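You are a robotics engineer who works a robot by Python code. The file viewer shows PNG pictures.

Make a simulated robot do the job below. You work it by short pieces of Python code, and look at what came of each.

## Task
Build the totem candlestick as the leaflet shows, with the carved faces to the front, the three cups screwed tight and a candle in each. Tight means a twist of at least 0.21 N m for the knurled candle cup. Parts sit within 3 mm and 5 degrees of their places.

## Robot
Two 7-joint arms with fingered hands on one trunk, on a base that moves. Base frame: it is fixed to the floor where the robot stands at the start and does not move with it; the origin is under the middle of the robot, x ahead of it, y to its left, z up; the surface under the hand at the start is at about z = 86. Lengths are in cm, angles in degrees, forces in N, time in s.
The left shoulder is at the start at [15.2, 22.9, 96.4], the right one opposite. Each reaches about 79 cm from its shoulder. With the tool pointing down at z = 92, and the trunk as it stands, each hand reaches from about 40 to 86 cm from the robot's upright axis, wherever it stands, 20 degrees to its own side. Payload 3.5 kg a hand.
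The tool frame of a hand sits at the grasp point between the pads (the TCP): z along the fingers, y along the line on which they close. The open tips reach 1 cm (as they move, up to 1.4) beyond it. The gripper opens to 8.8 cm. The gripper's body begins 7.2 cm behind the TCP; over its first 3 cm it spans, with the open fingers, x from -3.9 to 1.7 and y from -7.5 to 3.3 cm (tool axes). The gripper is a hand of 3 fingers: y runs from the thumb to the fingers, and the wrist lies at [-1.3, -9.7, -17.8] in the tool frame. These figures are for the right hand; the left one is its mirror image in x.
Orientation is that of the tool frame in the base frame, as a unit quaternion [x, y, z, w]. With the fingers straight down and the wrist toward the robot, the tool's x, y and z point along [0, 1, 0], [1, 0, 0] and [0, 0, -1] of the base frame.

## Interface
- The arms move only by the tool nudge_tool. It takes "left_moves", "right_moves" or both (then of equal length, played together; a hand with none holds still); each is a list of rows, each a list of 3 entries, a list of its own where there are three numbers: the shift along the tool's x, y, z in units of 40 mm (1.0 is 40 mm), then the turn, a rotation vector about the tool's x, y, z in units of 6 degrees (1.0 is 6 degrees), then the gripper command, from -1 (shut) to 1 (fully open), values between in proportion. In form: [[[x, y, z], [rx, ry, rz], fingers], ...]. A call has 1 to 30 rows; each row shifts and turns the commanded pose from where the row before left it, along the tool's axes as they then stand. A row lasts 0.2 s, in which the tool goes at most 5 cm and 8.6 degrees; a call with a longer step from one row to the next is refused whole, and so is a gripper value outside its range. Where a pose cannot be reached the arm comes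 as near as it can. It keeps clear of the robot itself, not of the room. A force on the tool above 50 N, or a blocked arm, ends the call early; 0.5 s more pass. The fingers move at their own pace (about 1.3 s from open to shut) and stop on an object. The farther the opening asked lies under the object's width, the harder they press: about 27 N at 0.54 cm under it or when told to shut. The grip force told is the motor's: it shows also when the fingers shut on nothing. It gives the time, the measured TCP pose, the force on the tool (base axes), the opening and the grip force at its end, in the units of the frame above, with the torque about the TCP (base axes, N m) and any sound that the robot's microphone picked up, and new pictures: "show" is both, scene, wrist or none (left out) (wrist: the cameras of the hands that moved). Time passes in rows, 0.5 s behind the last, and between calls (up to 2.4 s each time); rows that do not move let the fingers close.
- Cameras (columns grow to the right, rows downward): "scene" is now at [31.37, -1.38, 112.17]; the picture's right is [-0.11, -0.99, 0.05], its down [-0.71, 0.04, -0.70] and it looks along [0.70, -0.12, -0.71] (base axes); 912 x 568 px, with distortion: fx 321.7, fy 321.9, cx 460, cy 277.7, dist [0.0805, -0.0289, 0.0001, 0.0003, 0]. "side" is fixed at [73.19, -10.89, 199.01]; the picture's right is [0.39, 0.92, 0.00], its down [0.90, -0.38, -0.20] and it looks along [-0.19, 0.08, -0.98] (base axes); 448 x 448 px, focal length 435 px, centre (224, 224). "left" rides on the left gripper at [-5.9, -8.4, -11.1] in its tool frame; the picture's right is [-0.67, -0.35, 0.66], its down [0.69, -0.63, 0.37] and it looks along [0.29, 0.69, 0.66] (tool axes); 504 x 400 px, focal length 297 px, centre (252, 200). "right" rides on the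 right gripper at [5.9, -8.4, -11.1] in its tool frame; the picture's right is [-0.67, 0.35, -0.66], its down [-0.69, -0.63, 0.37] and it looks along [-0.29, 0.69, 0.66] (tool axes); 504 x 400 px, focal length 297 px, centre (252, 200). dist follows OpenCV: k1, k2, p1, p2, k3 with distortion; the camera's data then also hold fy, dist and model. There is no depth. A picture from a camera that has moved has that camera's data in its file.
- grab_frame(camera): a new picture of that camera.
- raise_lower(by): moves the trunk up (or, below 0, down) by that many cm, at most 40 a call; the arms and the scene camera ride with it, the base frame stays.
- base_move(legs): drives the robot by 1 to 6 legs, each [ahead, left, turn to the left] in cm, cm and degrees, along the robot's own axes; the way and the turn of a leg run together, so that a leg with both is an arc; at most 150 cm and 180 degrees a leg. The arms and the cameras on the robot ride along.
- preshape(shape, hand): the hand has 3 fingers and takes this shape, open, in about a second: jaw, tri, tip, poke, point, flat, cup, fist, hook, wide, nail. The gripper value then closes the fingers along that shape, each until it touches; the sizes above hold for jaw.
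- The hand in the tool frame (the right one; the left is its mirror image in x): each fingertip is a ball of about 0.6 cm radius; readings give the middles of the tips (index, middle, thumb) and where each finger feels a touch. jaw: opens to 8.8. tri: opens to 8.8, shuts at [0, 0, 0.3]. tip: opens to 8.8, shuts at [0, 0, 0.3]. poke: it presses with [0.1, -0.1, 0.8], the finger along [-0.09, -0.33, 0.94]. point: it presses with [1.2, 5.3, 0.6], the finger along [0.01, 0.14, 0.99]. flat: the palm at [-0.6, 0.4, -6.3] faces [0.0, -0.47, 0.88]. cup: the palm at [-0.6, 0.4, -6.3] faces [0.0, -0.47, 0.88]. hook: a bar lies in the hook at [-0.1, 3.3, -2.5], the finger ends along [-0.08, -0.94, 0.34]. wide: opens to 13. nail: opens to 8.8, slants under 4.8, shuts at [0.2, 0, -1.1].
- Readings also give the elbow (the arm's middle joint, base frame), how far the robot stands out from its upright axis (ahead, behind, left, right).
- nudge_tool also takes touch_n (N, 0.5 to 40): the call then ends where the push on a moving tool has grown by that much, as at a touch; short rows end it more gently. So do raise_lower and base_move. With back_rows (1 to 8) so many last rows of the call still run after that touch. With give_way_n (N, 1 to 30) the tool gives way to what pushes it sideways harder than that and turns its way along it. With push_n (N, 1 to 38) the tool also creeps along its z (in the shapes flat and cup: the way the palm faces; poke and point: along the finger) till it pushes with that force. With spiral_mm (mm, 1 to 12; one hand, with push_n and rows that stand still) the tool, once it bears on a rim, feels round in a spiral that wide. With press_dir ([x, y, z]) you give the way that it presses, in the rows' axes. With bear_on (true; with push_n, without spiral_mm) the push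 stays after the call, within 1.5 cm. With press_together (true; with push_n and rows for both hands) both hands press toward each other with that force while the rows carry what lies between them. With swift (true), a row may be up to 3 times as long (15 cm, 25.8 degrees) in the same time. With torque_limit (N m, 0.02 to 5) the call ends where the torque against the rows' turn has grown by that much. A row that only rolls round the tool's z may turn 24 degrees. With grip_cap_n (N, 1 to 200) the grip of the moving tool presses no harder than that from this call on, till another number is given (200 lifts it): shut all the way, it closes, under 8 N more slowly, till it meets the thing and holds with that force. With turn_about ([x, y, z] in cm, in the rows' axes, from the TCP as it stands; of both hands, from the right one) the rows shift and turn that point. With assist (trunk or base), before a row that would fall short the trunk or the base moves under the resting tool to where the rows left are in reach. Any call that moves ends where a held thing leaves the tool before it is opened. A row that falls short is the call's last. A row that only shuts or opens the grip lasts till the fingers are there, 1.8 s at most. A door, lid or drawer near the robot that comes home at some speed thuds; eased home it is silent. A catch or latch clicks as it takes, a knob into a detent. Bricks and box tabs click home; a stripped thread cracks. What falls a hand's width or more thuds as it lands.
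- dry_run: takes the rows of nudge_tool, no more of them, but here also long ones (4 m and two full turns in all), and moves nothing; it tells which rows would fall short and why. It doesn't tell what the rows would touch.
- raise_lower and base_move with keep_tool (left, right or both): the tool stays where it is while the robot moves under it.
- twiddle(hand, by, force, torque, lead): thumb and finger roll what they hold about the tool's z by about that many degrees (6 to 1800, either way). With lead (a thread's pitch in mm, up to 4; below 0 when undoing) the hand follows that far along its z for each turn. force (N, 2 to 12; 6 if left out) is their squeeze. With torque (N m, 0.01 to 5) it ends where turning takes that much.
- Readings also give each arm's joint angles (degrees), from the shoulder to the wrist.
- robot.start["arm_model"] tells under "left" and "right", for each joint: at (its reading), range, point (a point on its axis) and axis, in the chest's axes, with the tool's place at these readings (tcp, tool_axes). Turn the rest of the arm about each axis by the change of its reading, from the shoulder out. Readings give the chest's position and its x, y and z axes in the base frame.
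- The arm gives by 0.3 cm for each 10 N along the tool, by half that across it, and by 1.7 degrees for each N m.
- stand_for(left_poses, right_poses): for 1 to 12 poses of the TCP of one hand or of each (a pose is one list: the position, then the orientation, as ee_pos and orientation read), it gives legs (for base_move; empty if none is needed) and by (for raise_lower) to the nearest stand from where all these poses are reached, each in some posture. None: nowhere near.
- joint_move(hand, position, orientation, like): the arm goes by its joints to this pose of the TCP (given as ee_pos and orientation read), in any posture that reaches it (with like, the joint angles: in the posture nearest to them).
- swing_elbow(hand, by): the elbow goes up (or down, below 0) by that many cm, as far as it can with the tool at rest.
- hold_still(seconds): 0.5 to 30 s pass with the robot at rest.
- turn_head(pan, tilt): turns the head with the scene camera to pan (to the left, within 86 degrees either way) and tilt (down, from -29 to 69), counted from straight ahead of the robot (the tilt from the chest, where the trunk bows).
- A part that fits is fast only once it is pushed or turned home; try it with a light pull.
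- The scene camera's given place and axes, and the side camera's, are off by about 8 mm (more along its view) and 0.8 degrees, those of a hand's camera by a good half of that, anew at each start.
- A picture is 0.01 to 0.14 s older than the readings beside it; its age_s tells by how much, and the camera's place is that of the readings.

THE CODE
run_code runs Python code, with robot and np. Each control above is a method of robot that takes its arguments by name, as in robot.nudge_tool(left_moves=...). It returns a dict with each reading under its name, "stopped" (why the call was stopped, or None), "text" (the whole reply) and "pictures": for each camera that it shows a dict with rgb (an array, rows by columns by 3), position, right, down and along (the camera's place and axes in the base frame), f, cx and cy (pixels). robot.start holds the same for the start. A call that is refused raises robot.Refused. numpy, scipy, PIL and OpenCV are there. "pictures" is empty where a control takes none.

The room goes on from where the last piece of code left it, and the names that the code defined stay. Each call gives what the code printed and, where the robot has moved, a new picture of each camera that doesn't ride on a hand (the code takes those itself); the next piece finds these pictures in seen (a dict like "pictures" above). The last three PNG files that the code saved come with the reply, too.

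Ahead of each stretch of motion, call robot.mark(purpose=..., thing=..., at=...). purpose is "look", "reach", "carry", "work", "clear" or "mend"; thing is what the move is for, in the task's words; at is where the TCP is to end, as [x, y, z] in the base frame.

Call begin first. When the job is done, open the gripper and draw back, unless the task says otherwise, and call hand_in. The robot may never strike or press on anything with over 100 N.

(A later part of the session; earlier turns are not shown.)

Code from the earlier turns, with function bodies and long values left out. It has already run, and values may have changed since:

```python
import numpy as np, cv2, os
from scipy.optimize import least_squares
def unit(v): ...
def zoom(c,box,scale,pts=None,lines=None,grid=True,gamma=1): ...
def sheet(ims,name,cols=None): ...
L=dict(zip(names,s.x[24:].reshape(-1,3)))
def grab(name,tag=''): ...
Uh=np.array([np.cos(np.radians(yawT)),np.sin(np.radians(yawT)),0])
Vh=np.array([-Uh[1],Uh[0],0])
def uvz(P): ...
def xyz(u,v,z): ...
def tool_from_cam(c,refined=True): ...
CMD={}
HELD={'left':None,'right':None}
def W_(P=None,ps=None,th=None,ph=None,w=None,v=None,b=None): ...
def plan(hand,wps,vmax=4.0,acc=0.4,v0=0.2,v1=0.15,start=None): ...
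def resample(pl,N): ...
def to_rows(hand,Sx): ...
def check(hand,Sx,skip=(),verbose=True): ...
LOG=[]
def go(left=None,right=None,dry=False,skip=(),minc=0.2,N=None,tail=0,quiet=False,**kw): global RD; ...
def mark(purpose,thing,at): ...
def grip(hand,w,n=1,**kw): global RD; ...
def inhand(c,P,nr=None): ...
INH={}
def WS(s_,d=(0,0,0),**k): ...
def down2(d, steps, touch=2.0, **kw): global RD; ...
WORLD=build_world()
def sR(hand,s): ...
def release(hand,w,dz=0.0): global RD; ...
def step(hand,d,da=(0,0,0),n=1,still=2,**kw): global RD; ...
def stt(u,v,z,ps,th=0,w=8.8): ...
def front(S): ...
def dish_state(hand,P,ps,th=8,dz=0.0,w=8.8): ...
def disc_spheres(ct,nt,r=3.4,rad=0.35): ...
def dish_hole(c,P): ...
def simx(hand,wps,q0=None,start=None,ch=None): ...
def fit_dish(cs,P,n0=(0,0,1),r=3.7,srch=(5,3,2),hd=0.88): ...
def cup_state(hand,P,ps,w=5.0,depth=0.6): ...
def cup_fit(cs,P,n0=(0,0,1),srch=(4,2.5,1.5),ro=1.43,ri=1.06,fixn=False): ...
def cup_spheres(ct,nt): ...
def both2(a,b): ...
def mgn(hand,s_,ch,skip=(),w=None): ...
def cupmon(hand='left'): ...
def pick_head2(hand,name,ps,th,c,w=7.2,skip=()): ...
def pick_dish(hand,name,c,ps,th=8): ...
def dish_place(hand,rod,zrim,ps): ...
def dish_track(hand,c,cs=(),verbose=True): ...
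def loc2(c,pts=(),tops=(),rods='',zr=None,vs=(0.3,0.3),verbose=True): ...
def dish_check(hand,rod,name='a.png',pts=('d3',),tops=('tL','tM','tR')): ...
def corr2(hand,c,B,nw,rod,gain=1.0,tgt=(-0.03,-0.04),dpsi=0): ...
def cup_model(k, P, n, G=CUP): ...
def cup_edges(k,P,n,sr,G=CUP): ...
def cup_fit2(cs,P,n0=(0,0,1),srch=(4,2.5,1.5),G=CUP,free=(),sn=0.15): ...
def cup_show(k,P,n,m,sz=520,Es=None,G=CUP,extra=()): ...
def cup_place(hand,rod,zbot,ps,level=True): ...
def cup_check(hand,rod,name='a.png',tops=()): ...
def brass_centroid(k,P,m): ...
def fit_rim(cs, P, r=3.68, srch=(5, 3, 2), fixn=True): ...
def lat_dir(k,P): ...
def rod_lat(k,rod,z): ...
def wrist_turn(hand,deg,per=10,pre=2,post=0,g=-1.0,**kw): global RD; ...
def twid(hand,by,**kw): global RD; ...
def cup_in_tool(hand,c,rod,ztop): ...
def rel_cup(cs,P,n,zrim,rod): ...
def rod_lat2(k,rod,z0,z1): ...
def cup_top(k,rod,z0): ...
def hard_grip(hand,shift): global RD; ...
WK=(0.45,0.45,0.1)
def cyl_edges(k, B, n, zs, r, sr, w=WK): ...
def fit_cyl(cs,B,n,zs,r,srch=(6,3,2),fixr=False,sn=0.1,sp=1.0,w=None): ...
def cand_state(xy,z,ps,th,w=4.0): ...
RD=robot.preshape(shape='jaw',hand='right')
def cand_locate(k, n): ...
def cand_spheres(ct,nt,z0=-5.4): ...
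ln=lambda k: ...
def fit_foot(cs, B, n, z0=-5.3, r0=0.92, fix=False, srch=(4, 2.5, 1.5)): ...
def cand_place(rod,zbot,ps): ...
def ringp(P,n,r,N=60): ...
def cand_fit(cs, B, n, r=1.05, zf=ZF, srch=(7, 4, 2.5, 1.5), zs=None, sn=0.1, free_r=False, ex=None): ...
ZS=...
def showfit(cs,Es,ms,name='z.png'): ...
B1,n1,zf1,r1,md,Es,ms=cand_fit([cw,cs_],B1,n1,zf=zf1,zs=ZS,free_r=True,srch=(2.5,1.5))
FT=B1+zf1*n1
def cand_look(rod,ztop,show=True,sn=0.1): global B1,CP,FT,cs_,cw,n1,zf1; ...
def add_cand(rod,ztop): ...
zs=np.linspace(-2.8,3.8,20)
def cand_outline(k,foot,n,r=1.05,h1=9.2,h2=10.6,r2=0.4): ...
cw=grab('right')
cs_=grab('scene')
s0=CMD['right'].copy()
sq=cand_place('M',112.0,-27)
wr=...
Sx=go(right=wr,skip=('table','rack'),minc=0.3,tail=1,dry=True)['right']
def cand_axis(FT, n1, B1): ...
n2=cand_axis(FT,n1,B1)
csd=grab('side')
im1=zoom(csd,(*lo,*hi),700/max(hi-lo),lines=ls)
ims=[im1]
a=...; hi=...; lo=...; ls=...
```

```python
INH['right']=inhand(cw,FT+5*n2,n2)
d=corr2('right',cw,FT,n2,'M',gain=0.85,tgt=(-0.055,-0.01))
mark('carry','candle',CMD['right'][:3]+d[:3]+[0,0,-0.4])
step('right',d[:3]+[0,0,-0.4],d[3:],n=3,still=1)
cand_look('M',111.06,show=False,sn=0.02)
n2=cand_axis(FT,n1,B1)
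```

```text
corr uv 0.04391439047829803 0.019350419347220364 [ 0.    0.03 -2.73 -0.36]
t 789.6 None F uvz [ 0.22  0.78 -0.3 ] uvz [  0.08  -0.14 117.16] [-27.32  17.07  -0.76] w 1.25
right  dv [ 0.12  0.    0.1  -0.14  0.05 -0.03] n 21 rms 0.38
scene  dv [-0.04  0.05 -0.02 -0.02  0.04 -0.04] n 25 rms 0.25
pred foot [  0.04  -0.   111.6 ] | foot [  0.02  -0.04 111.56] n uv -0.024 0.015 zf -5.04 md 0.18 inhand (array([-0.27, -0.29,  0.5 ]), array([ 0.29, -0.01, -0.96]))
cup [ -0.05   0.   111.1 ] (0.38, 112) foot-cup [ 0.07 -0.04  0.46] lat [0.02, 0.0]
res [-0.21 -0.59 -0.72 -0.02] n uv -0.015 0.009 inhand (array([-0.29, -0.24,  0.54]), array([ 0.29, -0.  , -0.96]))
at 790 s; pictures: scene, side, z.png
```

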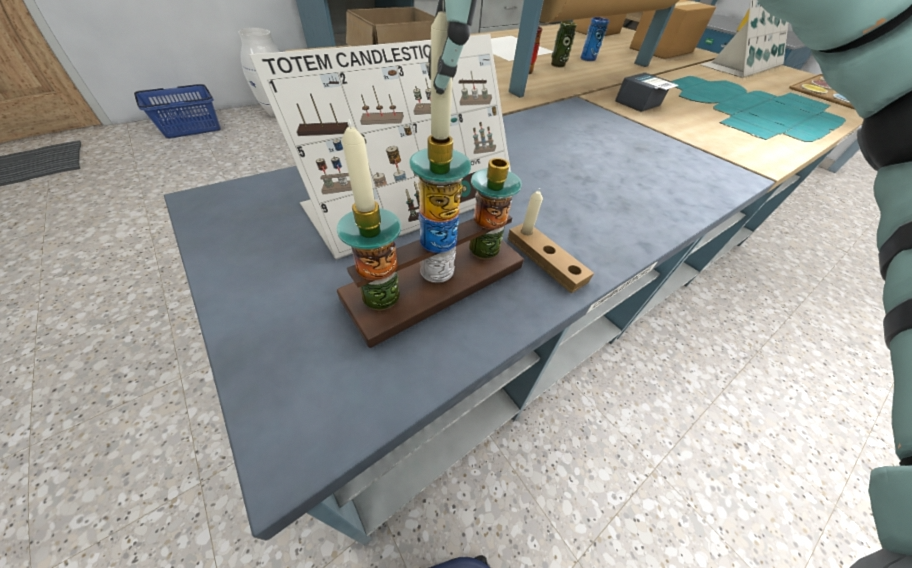

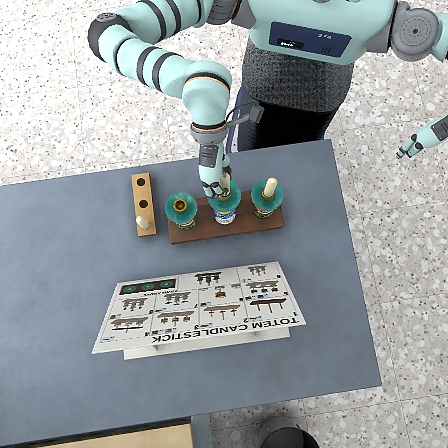

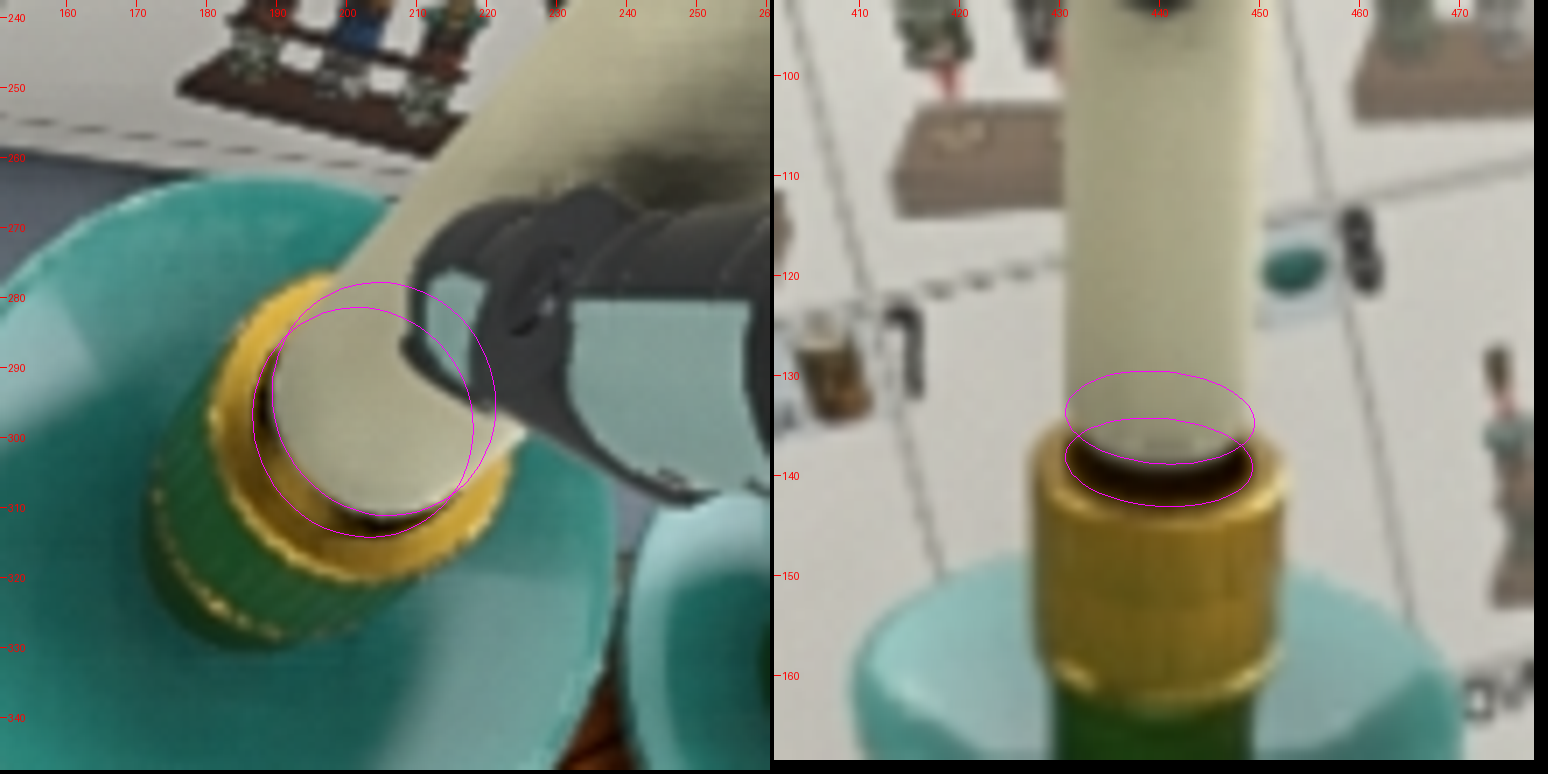

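```python
mark('carry','candle',CMD['right'][:3]+[0,0,-2.3])
z0=RD['right_ee_pos'][2]; dxy=-0.04*Uh+0.025*Vh
down2({'right':(dxy[0],dxy[1],-2.8)},[0.25,0.25,0.25,0.4,0.4,0.4,0.3,0.2,0.2,0.15],touch=3.5)
print('went',z0-RD['right_ee_pos'][2])
cw=grab('right'); cs_=grab('scene')
sheet([zoom(cw,(150,180,310,340),5),zoom(cs_,(395,30,495,180),5.3)],'y.png')
```

```text
t 792.2 stop: stopped in row 10 (right hand): the force on the tool changed by as much as was asked; the commanded pose now lies on the row's line, as far along as the tool got
right z 114.81 dev [ 0.02 -0.03  0.   -0.35  0.19 -0.4 ] F [-0.1, 0.2, 1.3] T [-0.06, 0.01, 0.0] w 1.21 gf 7.9
   right_touch : [[0.45, 0.78, 0.32], [-0.77, 0.84, 0.44], [-0.05, -1.07, 0.2]]
went 2.3499999999999943
at 792 s; pictures: scene, side, y.png
```

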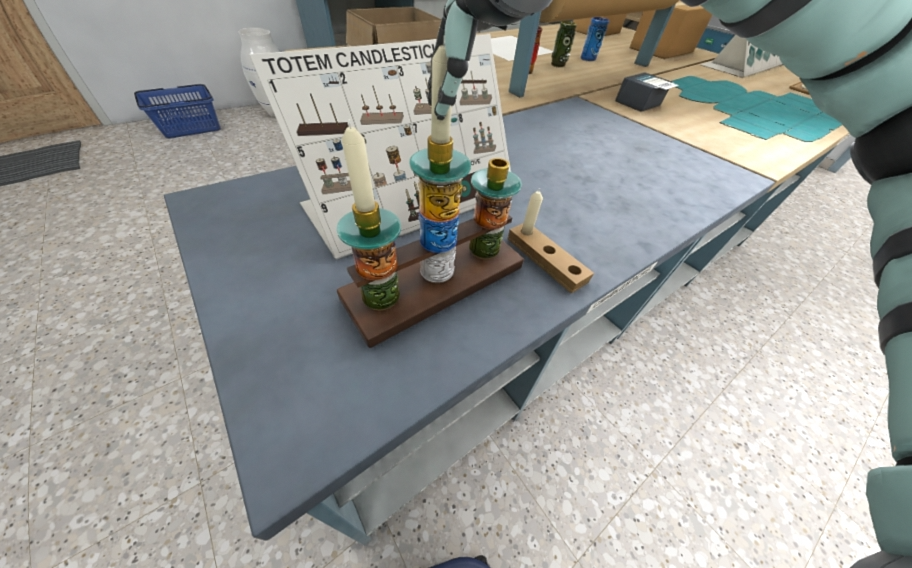

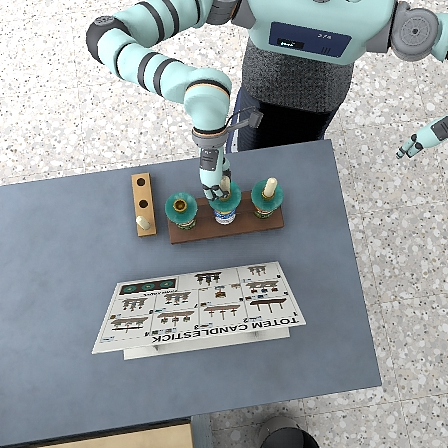

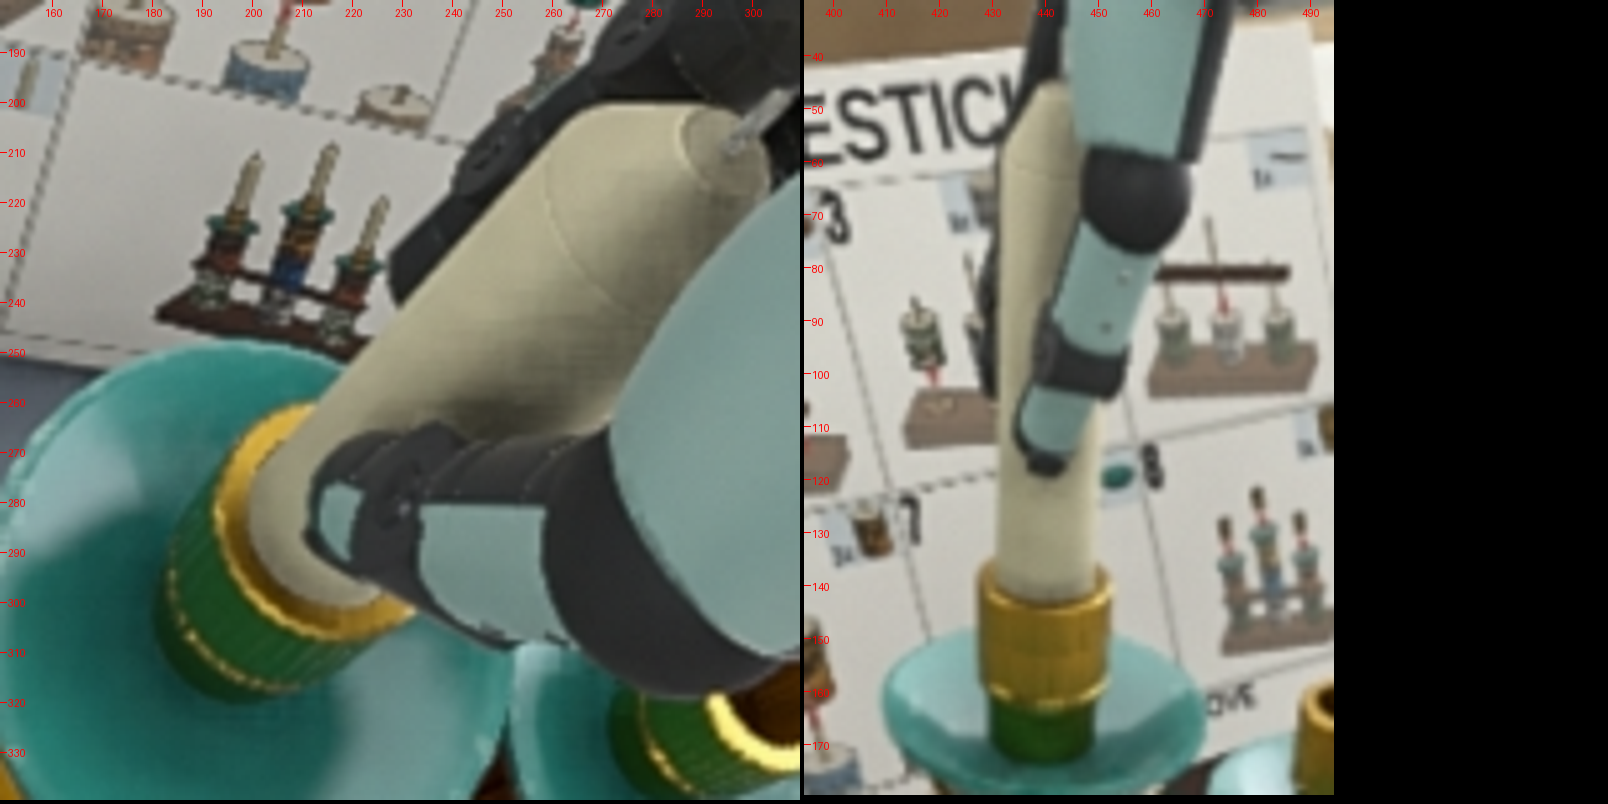

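```python
add_cand('M',111.08)
s0=CMD['right'].copy(); s0[6]=4.2; zt=sR('right',s0)[:,2]
TH2=18.5
sg=cand_state(L['k1'],92.4,-30,TH2,w=4.2); zg=sR('right',sg)[:,2]
wr=[W_(s0[:3]-zt*4,b=2,v=2.5),W_(s0[:3]-zt*8.0,b=3),W_(xyz(-3.5,-11,122),b=6),W_(xyz(-2,-22,111),ps=-30,th=TH2,ph=0,b=6),WS(sg,-zg*8,b=2,v=3),WS(sg,-zg*6.5,v=1.5)]
Hs=HELD['right']; HELD['right']=None
X,T=plan('right',wr,start=s0); Sx=resample((X,T),int(np.ceil(T[-1]))); check('right',Sx,('table',))
for i in range(0,len(Sx)): print(i,uvz(Sx[i][:3]),round(check('right',Sx[i:i+1],('table',),False),2),end='; ')
check('right',np.array([sg+np.r_[-zg*t,0,0,0,0] for t in np.linspace(6,0,7)]),('table',))
print(robot.dry_run(right_moves=to_rows('right',Sx))['text'])
HELD['right']=Hs
```

```text
right rows 14 clear [(1.0, 'kM', 17, 0), (2.3, 'k1', 10, 14), (3.0, 'wick1', 10, 13), (3.1, 'wickM', 10, 3)] ik 0.01 q [ 75.  80. -51.  90. 101. -68.  65.]
0 [ -0.02   0.09 114.81] 1.0; 1 [ -0.24  -0.33 116.4 ] 1.1; 2 [ -0.62  -1.03 119.  ] 1.1; 3 [ -1.28  -2.69 122.02] 3.1; 4 [ -2.26  -6.32 122.24] 5.8; 5 [ -2.97  -9.94 121.45] 8.7; 6 [ -3.1  -13.21 119.55] 11.4; 7 [ -2.82 -16.   117.  ] 11.9; 8 [ -2.46 -18.64 114.3 ] 10.6; 9 [ -2.13 -20.67 111.43] 9.9; 10 [ -1.86 -21.9  108.44] 8.6; 11 [ -1.65 -22.39 105.53] 7.0; 12 [ -1.47 -22.59 102.69] 4.7; 13 [ -1.27 -22.63 100.23] 3.0; 14 [ -1.08 -22.35  98.9 ] 2.3; right rows 6 clear [(1.1, 'k1', 0, 5)] ik 0.02 q [ 71.  76. -54.  92.  91. -61.  68.]
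every row is in reach
right fingertips at the last pose, as now bent (base frame): [[45.6, -23.3, 98.7], [44.6, -24.4, 98.2], [43.4, -21.8, 98.7]]
at 792 s; pictures: scene, side
```

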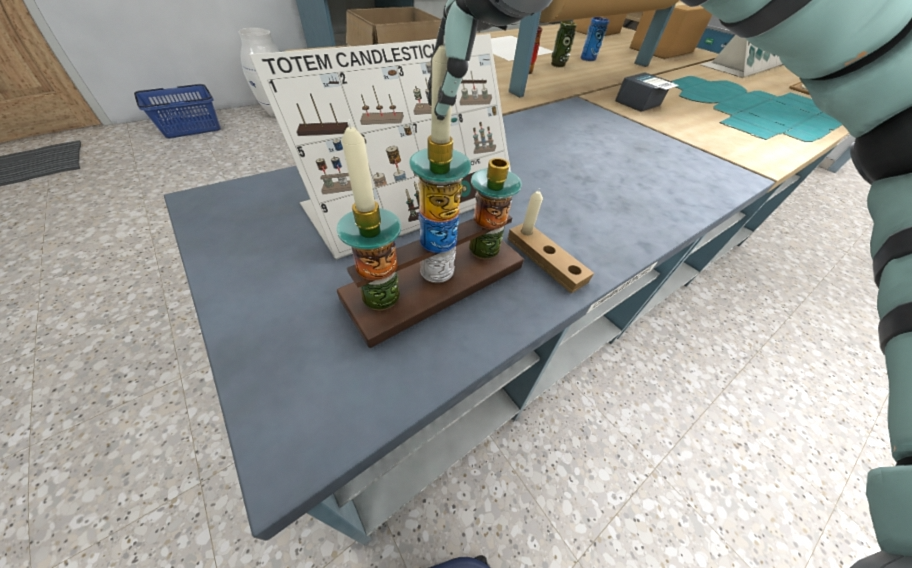

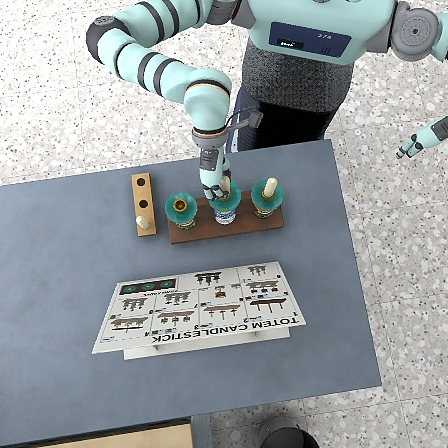

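```python
mark('clear','candle',s0[:3]-zt*8)
release('right',4.2)
wr=wr[:4]+[WS(sg,-zg*7,b=2,v=3),WS(sg,-zg*1.5,b=1,v=2),WS(sg,v=1.2)]
mark('reach','candle',sg[:3])
go(right=wr,skip=('table',),minc=0.4,tail=1)
cw=grab('right'); cs_=grab('scene'); loc2(cw); loc2(cs_)
Bk,nk,rk,md,nn_,Es=fit_cyl([cw,cs_],L['k1'],[0,0,1.],zs,1.05,srch=(5,3,2),fixr=True,sn=0.01,sp=0.1,w=WK)
print('k1',uvz(Bk),nk@Uh,nk@Vh,md,nn_,inhand(cw,Bk,nk))
ls=cand_outline(cw,Bk-5*nk,nk,h2=10.35); a=np.concatenate(ls); lo=a.min(0)-45; hi=a.max(0)+45
FM=np.r_[(L['rodM']-0.05*Uh)[:2],111.08-1.8]
sheet([zoom(cw,(*lo,*hi),800/max(hi-lo),lines=ls),zoom(cs_,(395,30,495,180),5.3,lines=cand_outline(cs_,FM,[0,0,1.],h2=10.35))],'x.png')
```

```text
right released t 793.7 None w 4.1 F [-0.2, -0.6, -0.1] []
right rows 18 clear [(1.0, 'kM', 17, 0), (1.1, 'k1', 0, 17), (2.3, 'wick1', 10, 13), (3.2, 'wickM', 10, 3)] ik 0.02 q [ 70.  76. -53.  92.  91. -61.  68.]
right t 798.4 uvz [ -0.24 -20.83  92.67] ang [-30.42  18.54  -0.14] w 4.13 gf 0.0 dev [-0.25 -0.22 -0.06 -0.42  0.04 -0.14] F [0.2, 0.0, -0.6] T [-0.03, -0.04, 0.0] q [70.1, 77.2, -53.3, 93.5, 90.3, -61.0, 69.8]
   right joints allow a turn about the tool's z of : [110.0, -100.0]
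right  dv [-0.17  0.04  0.03 -0.04  0.05 -0.01] n 7 rms 0.23
scene  dv [-0.05  0.05 -0.03 -0.02  0.03 -0.04] n 25 rms 0.3
k1 [  0.03 -20.77  92.  ] 0.0025822440552269498 -0.0014269282698819595 0.14 43 (array([-0.04,  0.22,  0.68]), array([ 0.32,  0.01, -0.95]))
at 798 s; pictures: scene, side, x.png
```

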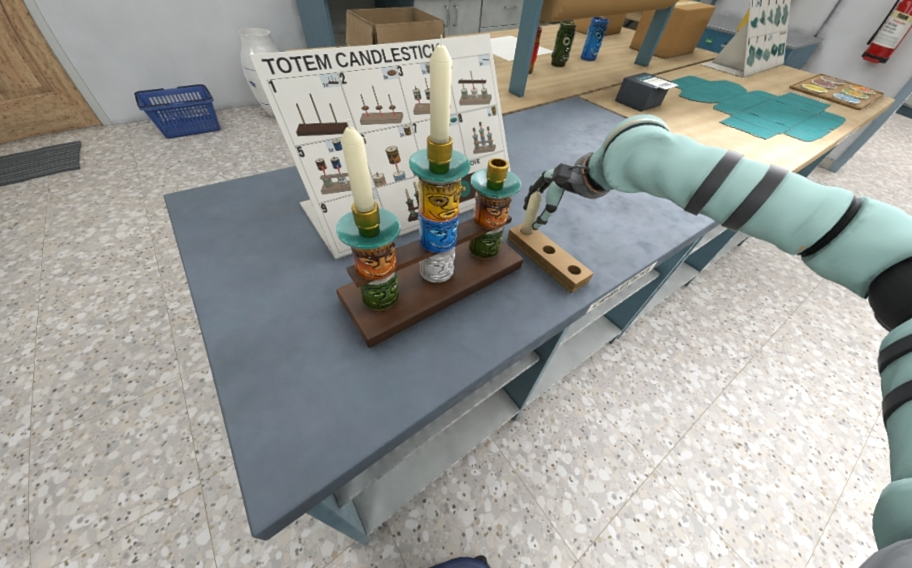

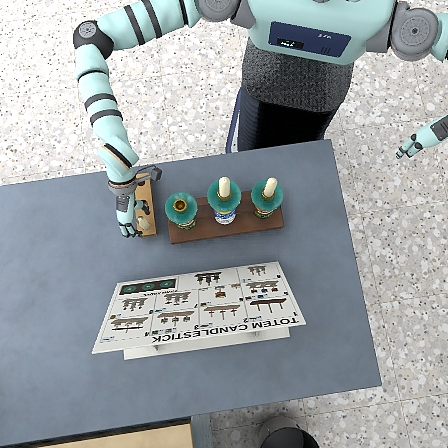

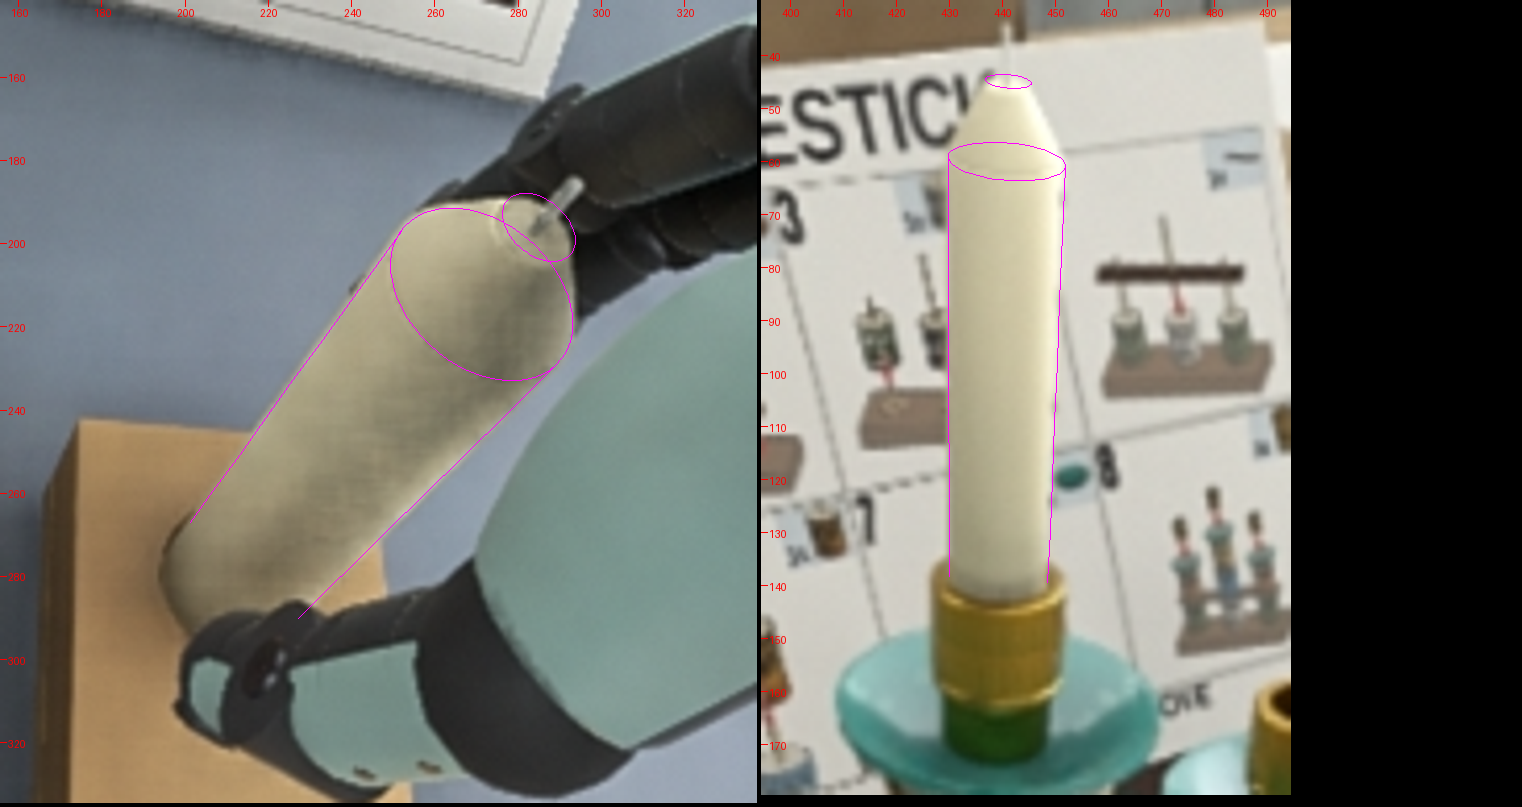

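```python
Rt=sR('right',CMD['right']); dd=Rt@np.array([0.14,0.2,0]); dd[2]=0
s0=CMD['right'].copy(); s1=s0.copy(); s1[:3]+=dd; s1[6]=3.2; s2=s1.copy(); s2[6]=0
mark('reach','candle',s1[:3])
RD=robot.nudge_tool(right_moves=to_rows('right',np.array([s0,s1,s2])),grip_cap_n=9); LOG.append(RD['text']); CMD['right']=s2
print(RD['clock'],RD['stopped'],RD['right_gripper_width'],RD['right_gripper_force'],RD['right_wrist_force'],RD['right_fingertips'],RD.get('right_touch'))
cw=grab('right'); cs_=grab('scene'); loc2(cw); loc2(cs_)
Bk2,nk2,rk,md,nn_,Es=fit_cyl([cw,cs_],Bk,[0,0,1.],zs,1.05,srch=(5,3,2),fixr=True,sn=0.01,sp=0.1,w=WK)
print('k1',uvz(Bk2),nk2@Uh,nk2@Vh,md,nn_,inhand(cw,Bk2,nk2))
ls=cand_outline(cw,Bk2-5*nk2,nk2,h2=10.35); a=np.concatenate(ls); lo=a.min(0)-25; hi=a.max(0)+25; zoom(cw,(*lo,*hi),800/max(hi-lo),lines=ls).save('y.png')
```

```text
800.0 None 1.26 5.4 [-0.6, -0.4, 0.6] [[0.52, 1.08, 0.4], [-0.85, 0.92, 0.46], [0.06, -2.01, 0.3]] [None, [-0.64, 0.42, 0.45], [-0.05, -1.5, 0.35]]
right  dv [-0.04 -0.06  0.06  0.12  0.04  0.08] n 8 rms 0.39
scene  dv [-0.05  0.04 -0.03 -0.02  0.02 -0.04] n 25 rms 0.29
k1 [ -0.05 -20.75  92.  ] -0.0021872315138093856 0.0009275189469920806 0.09 31 (array([-0.26, -0.03,  0.76]), array([ 0.32, -0.  , -0.95]))
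at 800 s; pictures: scene, side, y.png
```

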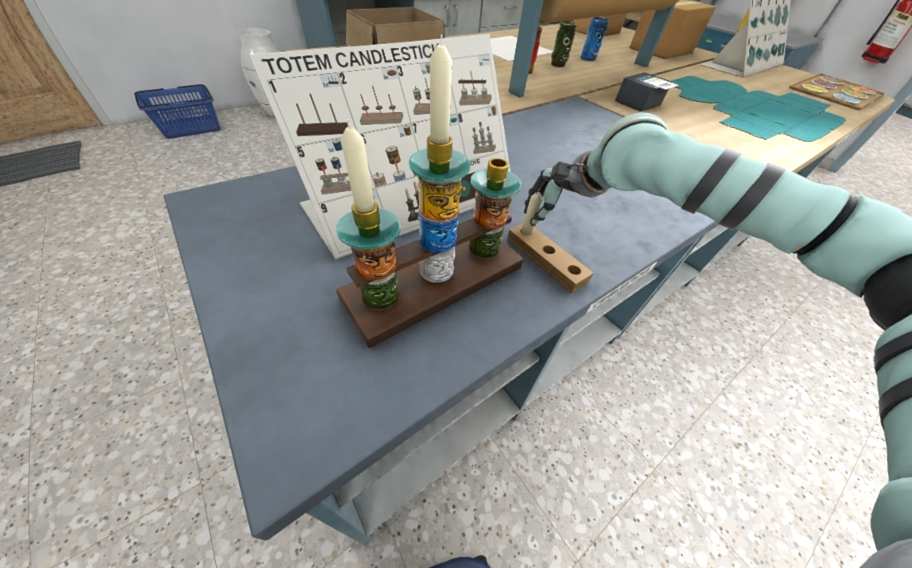

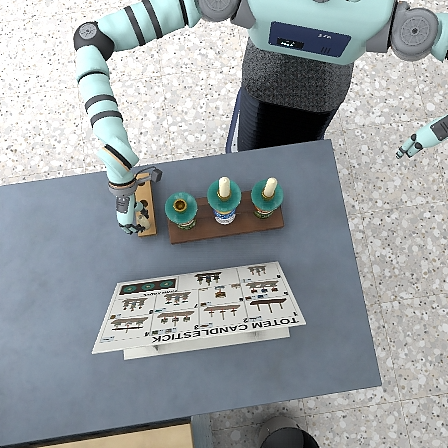

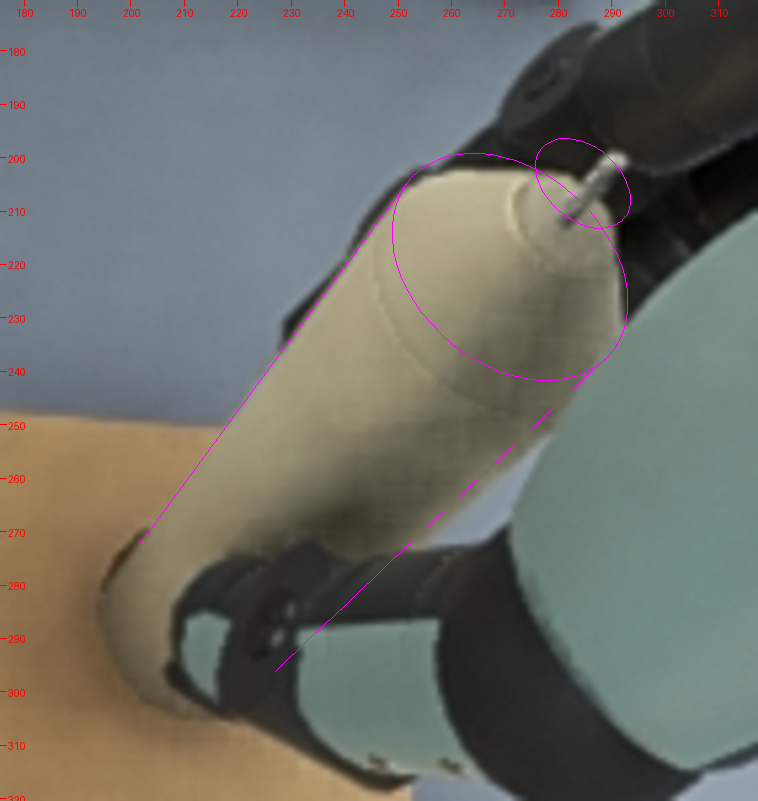

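```python
r=robot.grab_frame(camera='right'); print({k:v for k,v in r.items() if k not in('pictures','text')})
cw=grab('right'); zoom(cw,(175,170,320,320),5.5).save('x.png')
```

```text
{'stopped': None, 'taken': ''}
at 800 s; pictures: x.png
```

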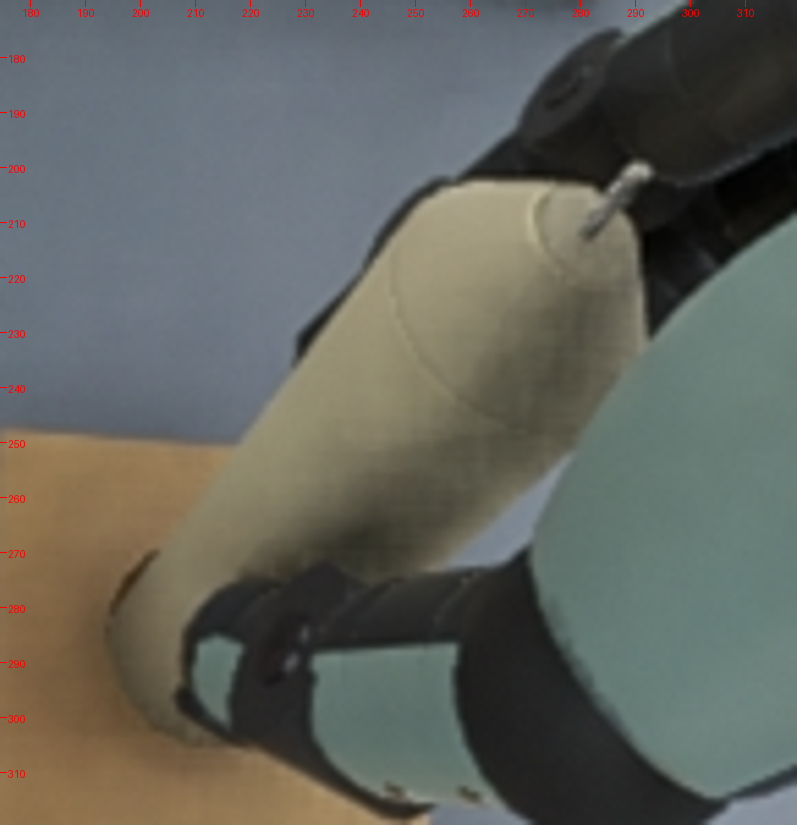

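```python
grip('right',0,grip_cap_n=9)
cw=grab('right'); zoom(cw,(175,170,320,320),5.5).save('y.png')
```

```text
right t 800.6 stop: None pos [46.21, -21.81, 92.77] w 1.27 gf 6.1 F [0.1, -0.8, 0.0] tips [[0.53, 1.07, 0.31], [-0.91, 0.86, 0.27], [-0.06, -1.78, 0.33]]
   left_mean force : [0.33, -0.06, 0.18]
   right_mean force : [0.38, -0.11, 0.21]
   right_touch : [[0.43, 0.7, 0.24], [-0.66, 0.46, 0.47], [-0.01, -1.3, 0.15]]
at 801 s; pictures: scene, side, y.png
```

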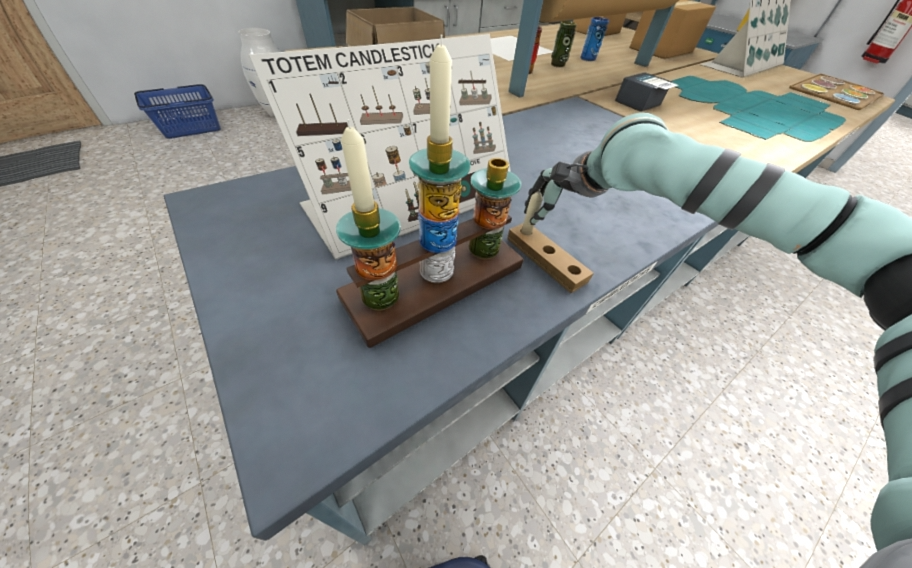

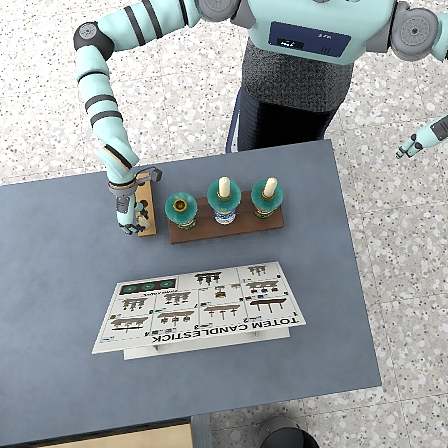

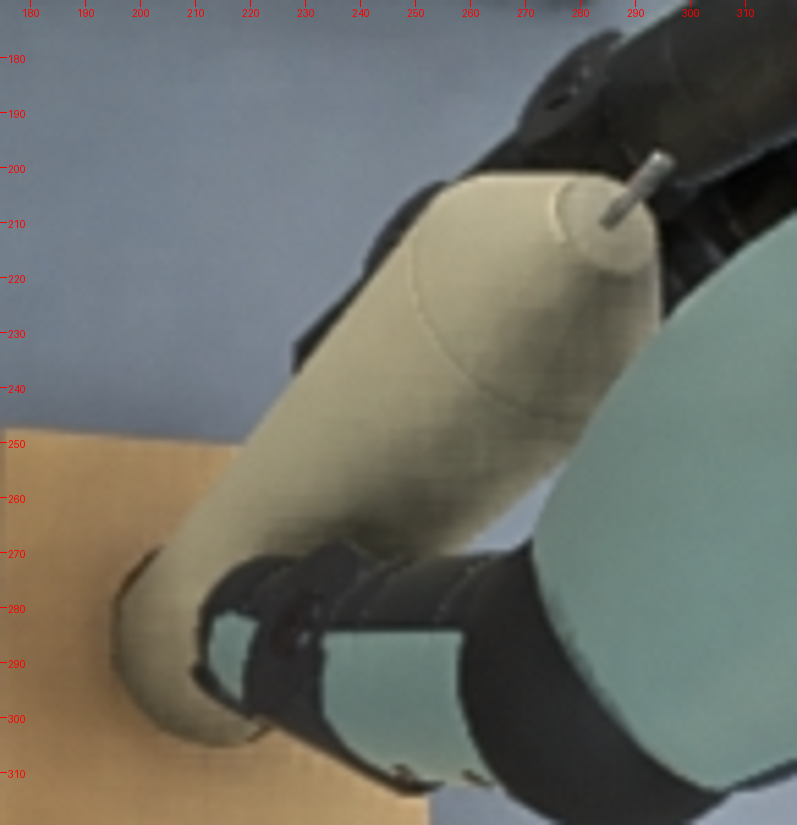

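```python
INH['right']=(np.array([-0.27,-0.25,0.72]),unit([0.31,0,-0.95])); ZF=-5.0
HELD['right']=cand_spheres(*INH['right'],z0=-5.1); WORLD.pop('k1'); WORLD.pop('wick1')
s0=CMD['right'].copy()
mark('carry','candle',cand_place('R',106.5,-28)[:3])
go(right=[WS(s0,(0,0,2.4),b=0.5,v=0.9),WS(s0,(0,0,4.5),v=1.6)],skip=('table','rack'),minc=0.3,tail=0)
cw=grab('right'); cs_=grab('scene'); loc2(cw); loc2(cs_)
ct,nt=INH['right']; p_,R_=tool_from_cam(cw); B0=p_+R_@ct; n0=R_@nt
B1,n1,zf1,r1,md,Es,ms=cand_fit([cw,cs_],B0,n0,r=1.06,zf=ZF,zs=ZS,srch=(7,4,2.5,1.5),sn=0.05); FT=B1+zf1*n1
print('pred foot',uvz(B0+ZF*n0),'| foot',uvz(FT),'n uv %.3f %.3f'%(n1@Uh,n1@Vh),'zf %.2f md %.2f'%(zf1,md),'inhand',inhand(cw,B1,n1))
n2=cand_axis(FT,n1,B1)
ims=[]
for k in(cw,cs_):
    ls=cand_outline(k,FT,n2,h2=10.35)+[k.proj(ringp(FT,n2,1.05))]; a=np.concatenate(ls); lo=a.min(0)-15; hi=a.max(0)+15; ims.append(zoom(k,(*lo,*hi),750/max(hi-lo),lines=ls))
sheet(ims,'x.png')
```

```text
right rows 5 clear [(3.4, 'dR', 35, 0), (4.4, 'base', 55, 2)] ik 0.02 q [ 75.  77. -53.  91.  96. -67.  69.]
right t 802.0 uvz [  0.   -20.76  97.24] ang [-30.42  18.54  -0.14] w 1.21 gf 6.6 dev [-0.24 -0.16  0.01 -0.42  0.04 -0.14] F [-1.1, 0.5, -0.1] T [0.0, -0.02, -0.01] q [75.2, 78.2, -52.0, 92.6, 96.3, -67.5, 70.1]
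   right_touch : [[0.43, 0.61, 0.33], [-0.74, 0.46, 0.37], [0.02, -1.29, 0.2]]
   right joints allow a turn about the tool's z of : [110.0, -100.0]
right  dv [ 0.02  0.14  0.07 -0.06  0.05  0.07] n 11 rms 0.21
scene  dv [-0.05  0.05 -0.03 -0.02  0.02 -0.05] n 25 rms 0.3
pred foot [ -0.18 -20.54  91.59] | foot [ -0.19 -20.52  91.69] n uv 0.005 -0.011 zf -4.91 md 0.15 inhand (array([-0.26, -0.21,  0.72]), array([ 0.31,  0.01, -0.95]))
res [-0.15 -0.82 -0.87  0.11] n uv -0.008 0.007 inhand (array([-0.18, -0.31,  0.65]), array([ 0.32, -0.01, -0.95]))
at 802 s; pictures: scene, side, x.png
```

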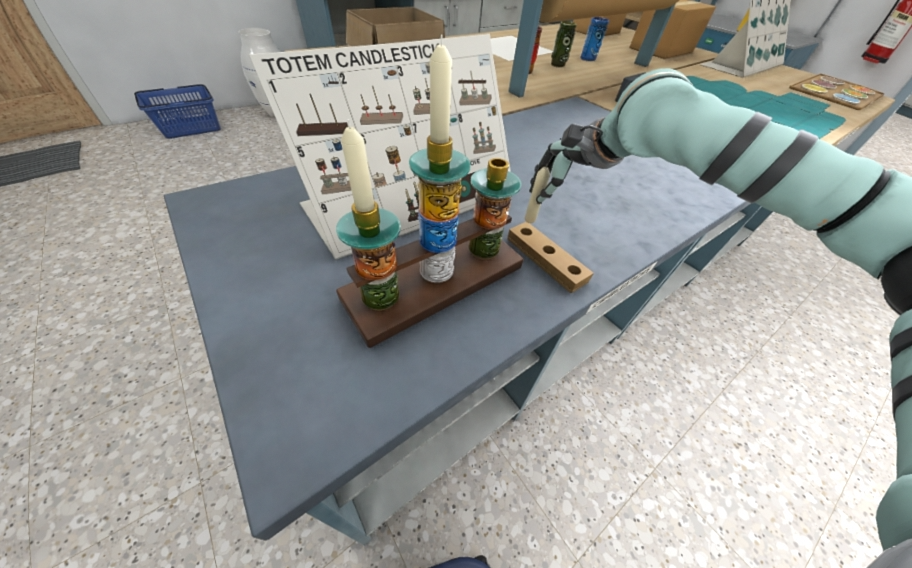

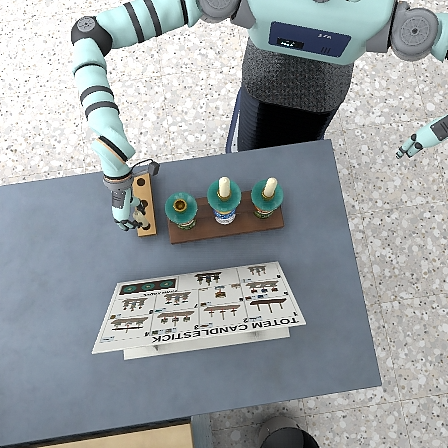

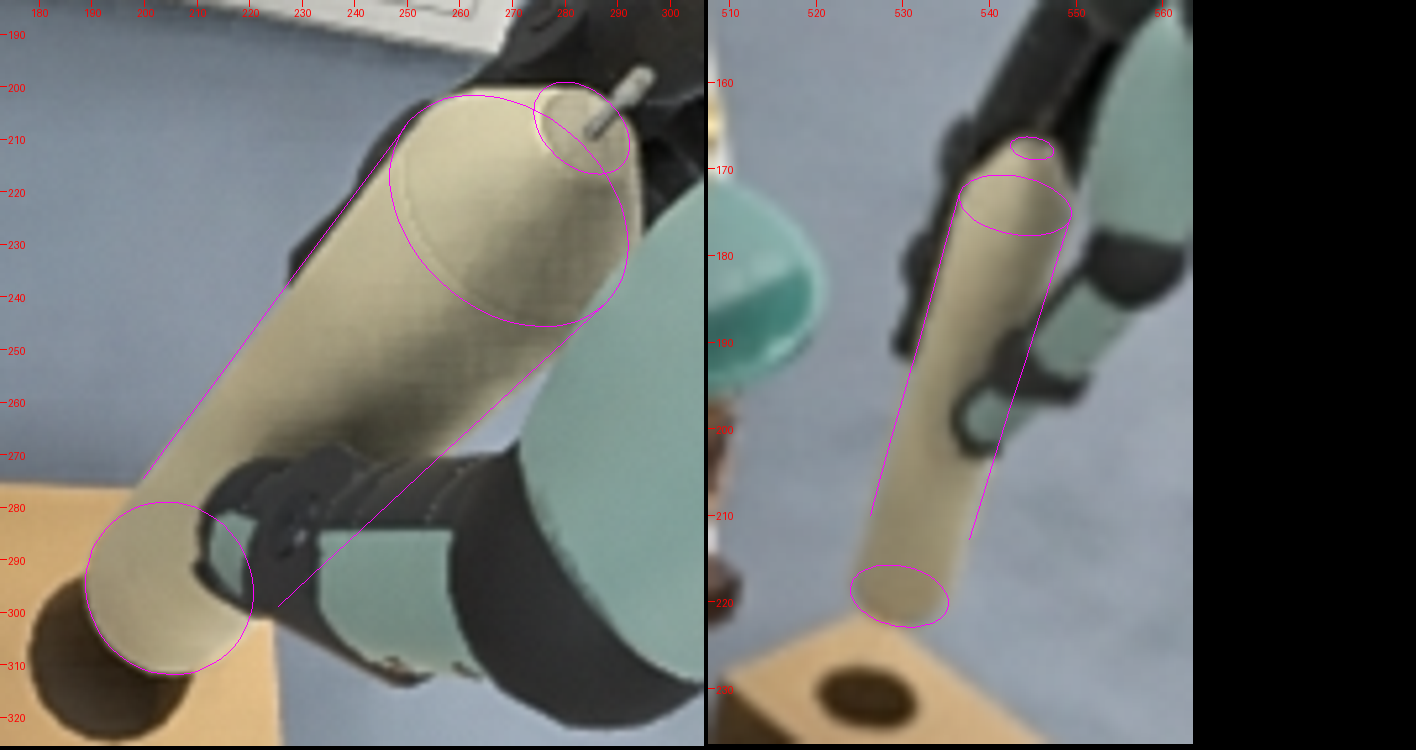

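```python
INH['right']=(np.array([-0.24,-0.24,0.72]),unit([0.305,0,-0.95])); ZF=-4.92
s0=CMD['right'].copy()
sq=cand_place('R',106.45,-28); sq[:2]+=np.array([0.08,0.05]); print(uvz(sq[:3]),sq[3:])
wr=[W_(xyz(-0.3,-20,110),b=5,v=3.4),W_(xyz(-0.1,-13.5,114.5),ps=sq[3],th=sq[4],b=3,v=3),WS(sq,(0,0,1.8),b=1.3,v=2.2),WS(sq,v=1.0)]
Sx=go(right=wr,skip=('table','rack'),minc=0.3,tail=1,dry=True)['right']
cl_=[round(check('right',Sx[i:i+1],('table','rack'),False),2) for i in range(len(Sx))]; print(cl_)
check('right',np.array([sq+np.r_[0,0,-t,0,0,0,0] for t in (0,1.5,2.9)]),('table','cR','dR'))
assert min(cl_[:-3])>1.2
mark('carry','candle',sq[:3])
go(right=wr,skip=('table','rack'),minc=0.3,tail=1)
cand_look('R',105.6,show=True,sn=0.03)
n2=cand_axis(FT,n1,B1)
```

```text
[  0.21 -10.03 112.13] [-28.   17.8   0.    0. ]
right rows 11 clear [(0.4, 'cR', 55, 10), (4.1, 'dR', 55, 5), (5.4, 'base', 55, 0)] ik 0.02 q [ 99.  72. -54.  95. 110. -93.  89.]
every row is in reach
right fingertips at the last pose, as now bent (base frame): [[49.9, -11.7, 111.9], [48.9, -12.6, 111.6], [47.5, -10.2, 111.8]]
[5.4, 5.5, 5.2, 5.3, 4.7, 4.1, 3.8, 2.8, 2.4, 1.4, 0.4, 0.4]
right rows 2 clear [(0.2, 'rodR', 55, 2)] ik 0.01 q [ 95.  73. -53.  98. 106. -90.  89.]
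right rows 11 clear [(0.4, 'cR', 55, 10), (4.1, 'dR', 55, 5), (5.4, 'base', 55, 0)] ik 0.02 q [ 99.  72. -54.  95. 110. -93.  89.]
right t 804.6 uvz [  0.21 -10.1  112.06] ang [-28.56  17.98   0.04] w 1.21 gf 6.1 dev [-0.02 -0.07 -0.07 -0.56  0.18  0.04] F [0.0, 0.5, 0.1] T [0.01, -0.01, 0.0] q [98.9, 73.1, -53.4, 96.4, 110.3, -93.3, 90.2]
   right_touch : [[0.42, 0.65, 0.24], [-0.7, 0.47, 0.32], [-0.05, -1.25, 0.2]]
   right joints allow a turn about the tool's z of : [80.0, -110.0]
right  dv [-0.04 -0.04  0.1  -0.16  0.02  0.03] n 29 rms 0.17
scene  dv [-0.06  0.04 -0.03 -0.02  0.03 -0.04] n 23 rms 0.29
pred foot [ -0.05  -9.98 106.41] | foot [ -0.06  -9.94 106.36] n uv -0.002 -0.011 zf -4.97 md 0.17 inhand (array([-0.25, -0.24,  0.72]), array([ 0.3 ,  0.  , -0.95]))
cup [ -0.05 -10.   105.64] (0.26, 120) foot-cup [-0.    0.06  0.72] lat [0.04, 0.04]
res [ 0.03 -1.25 -1.13  0.2 ] n uv -0.009 -0.003 inhand (array([-0.22, -0.29,  0.7 ]), array([ 0.3 , -0.01, -0.95]))
at 805 s; pictures: scene, side, z.png, f.png
```

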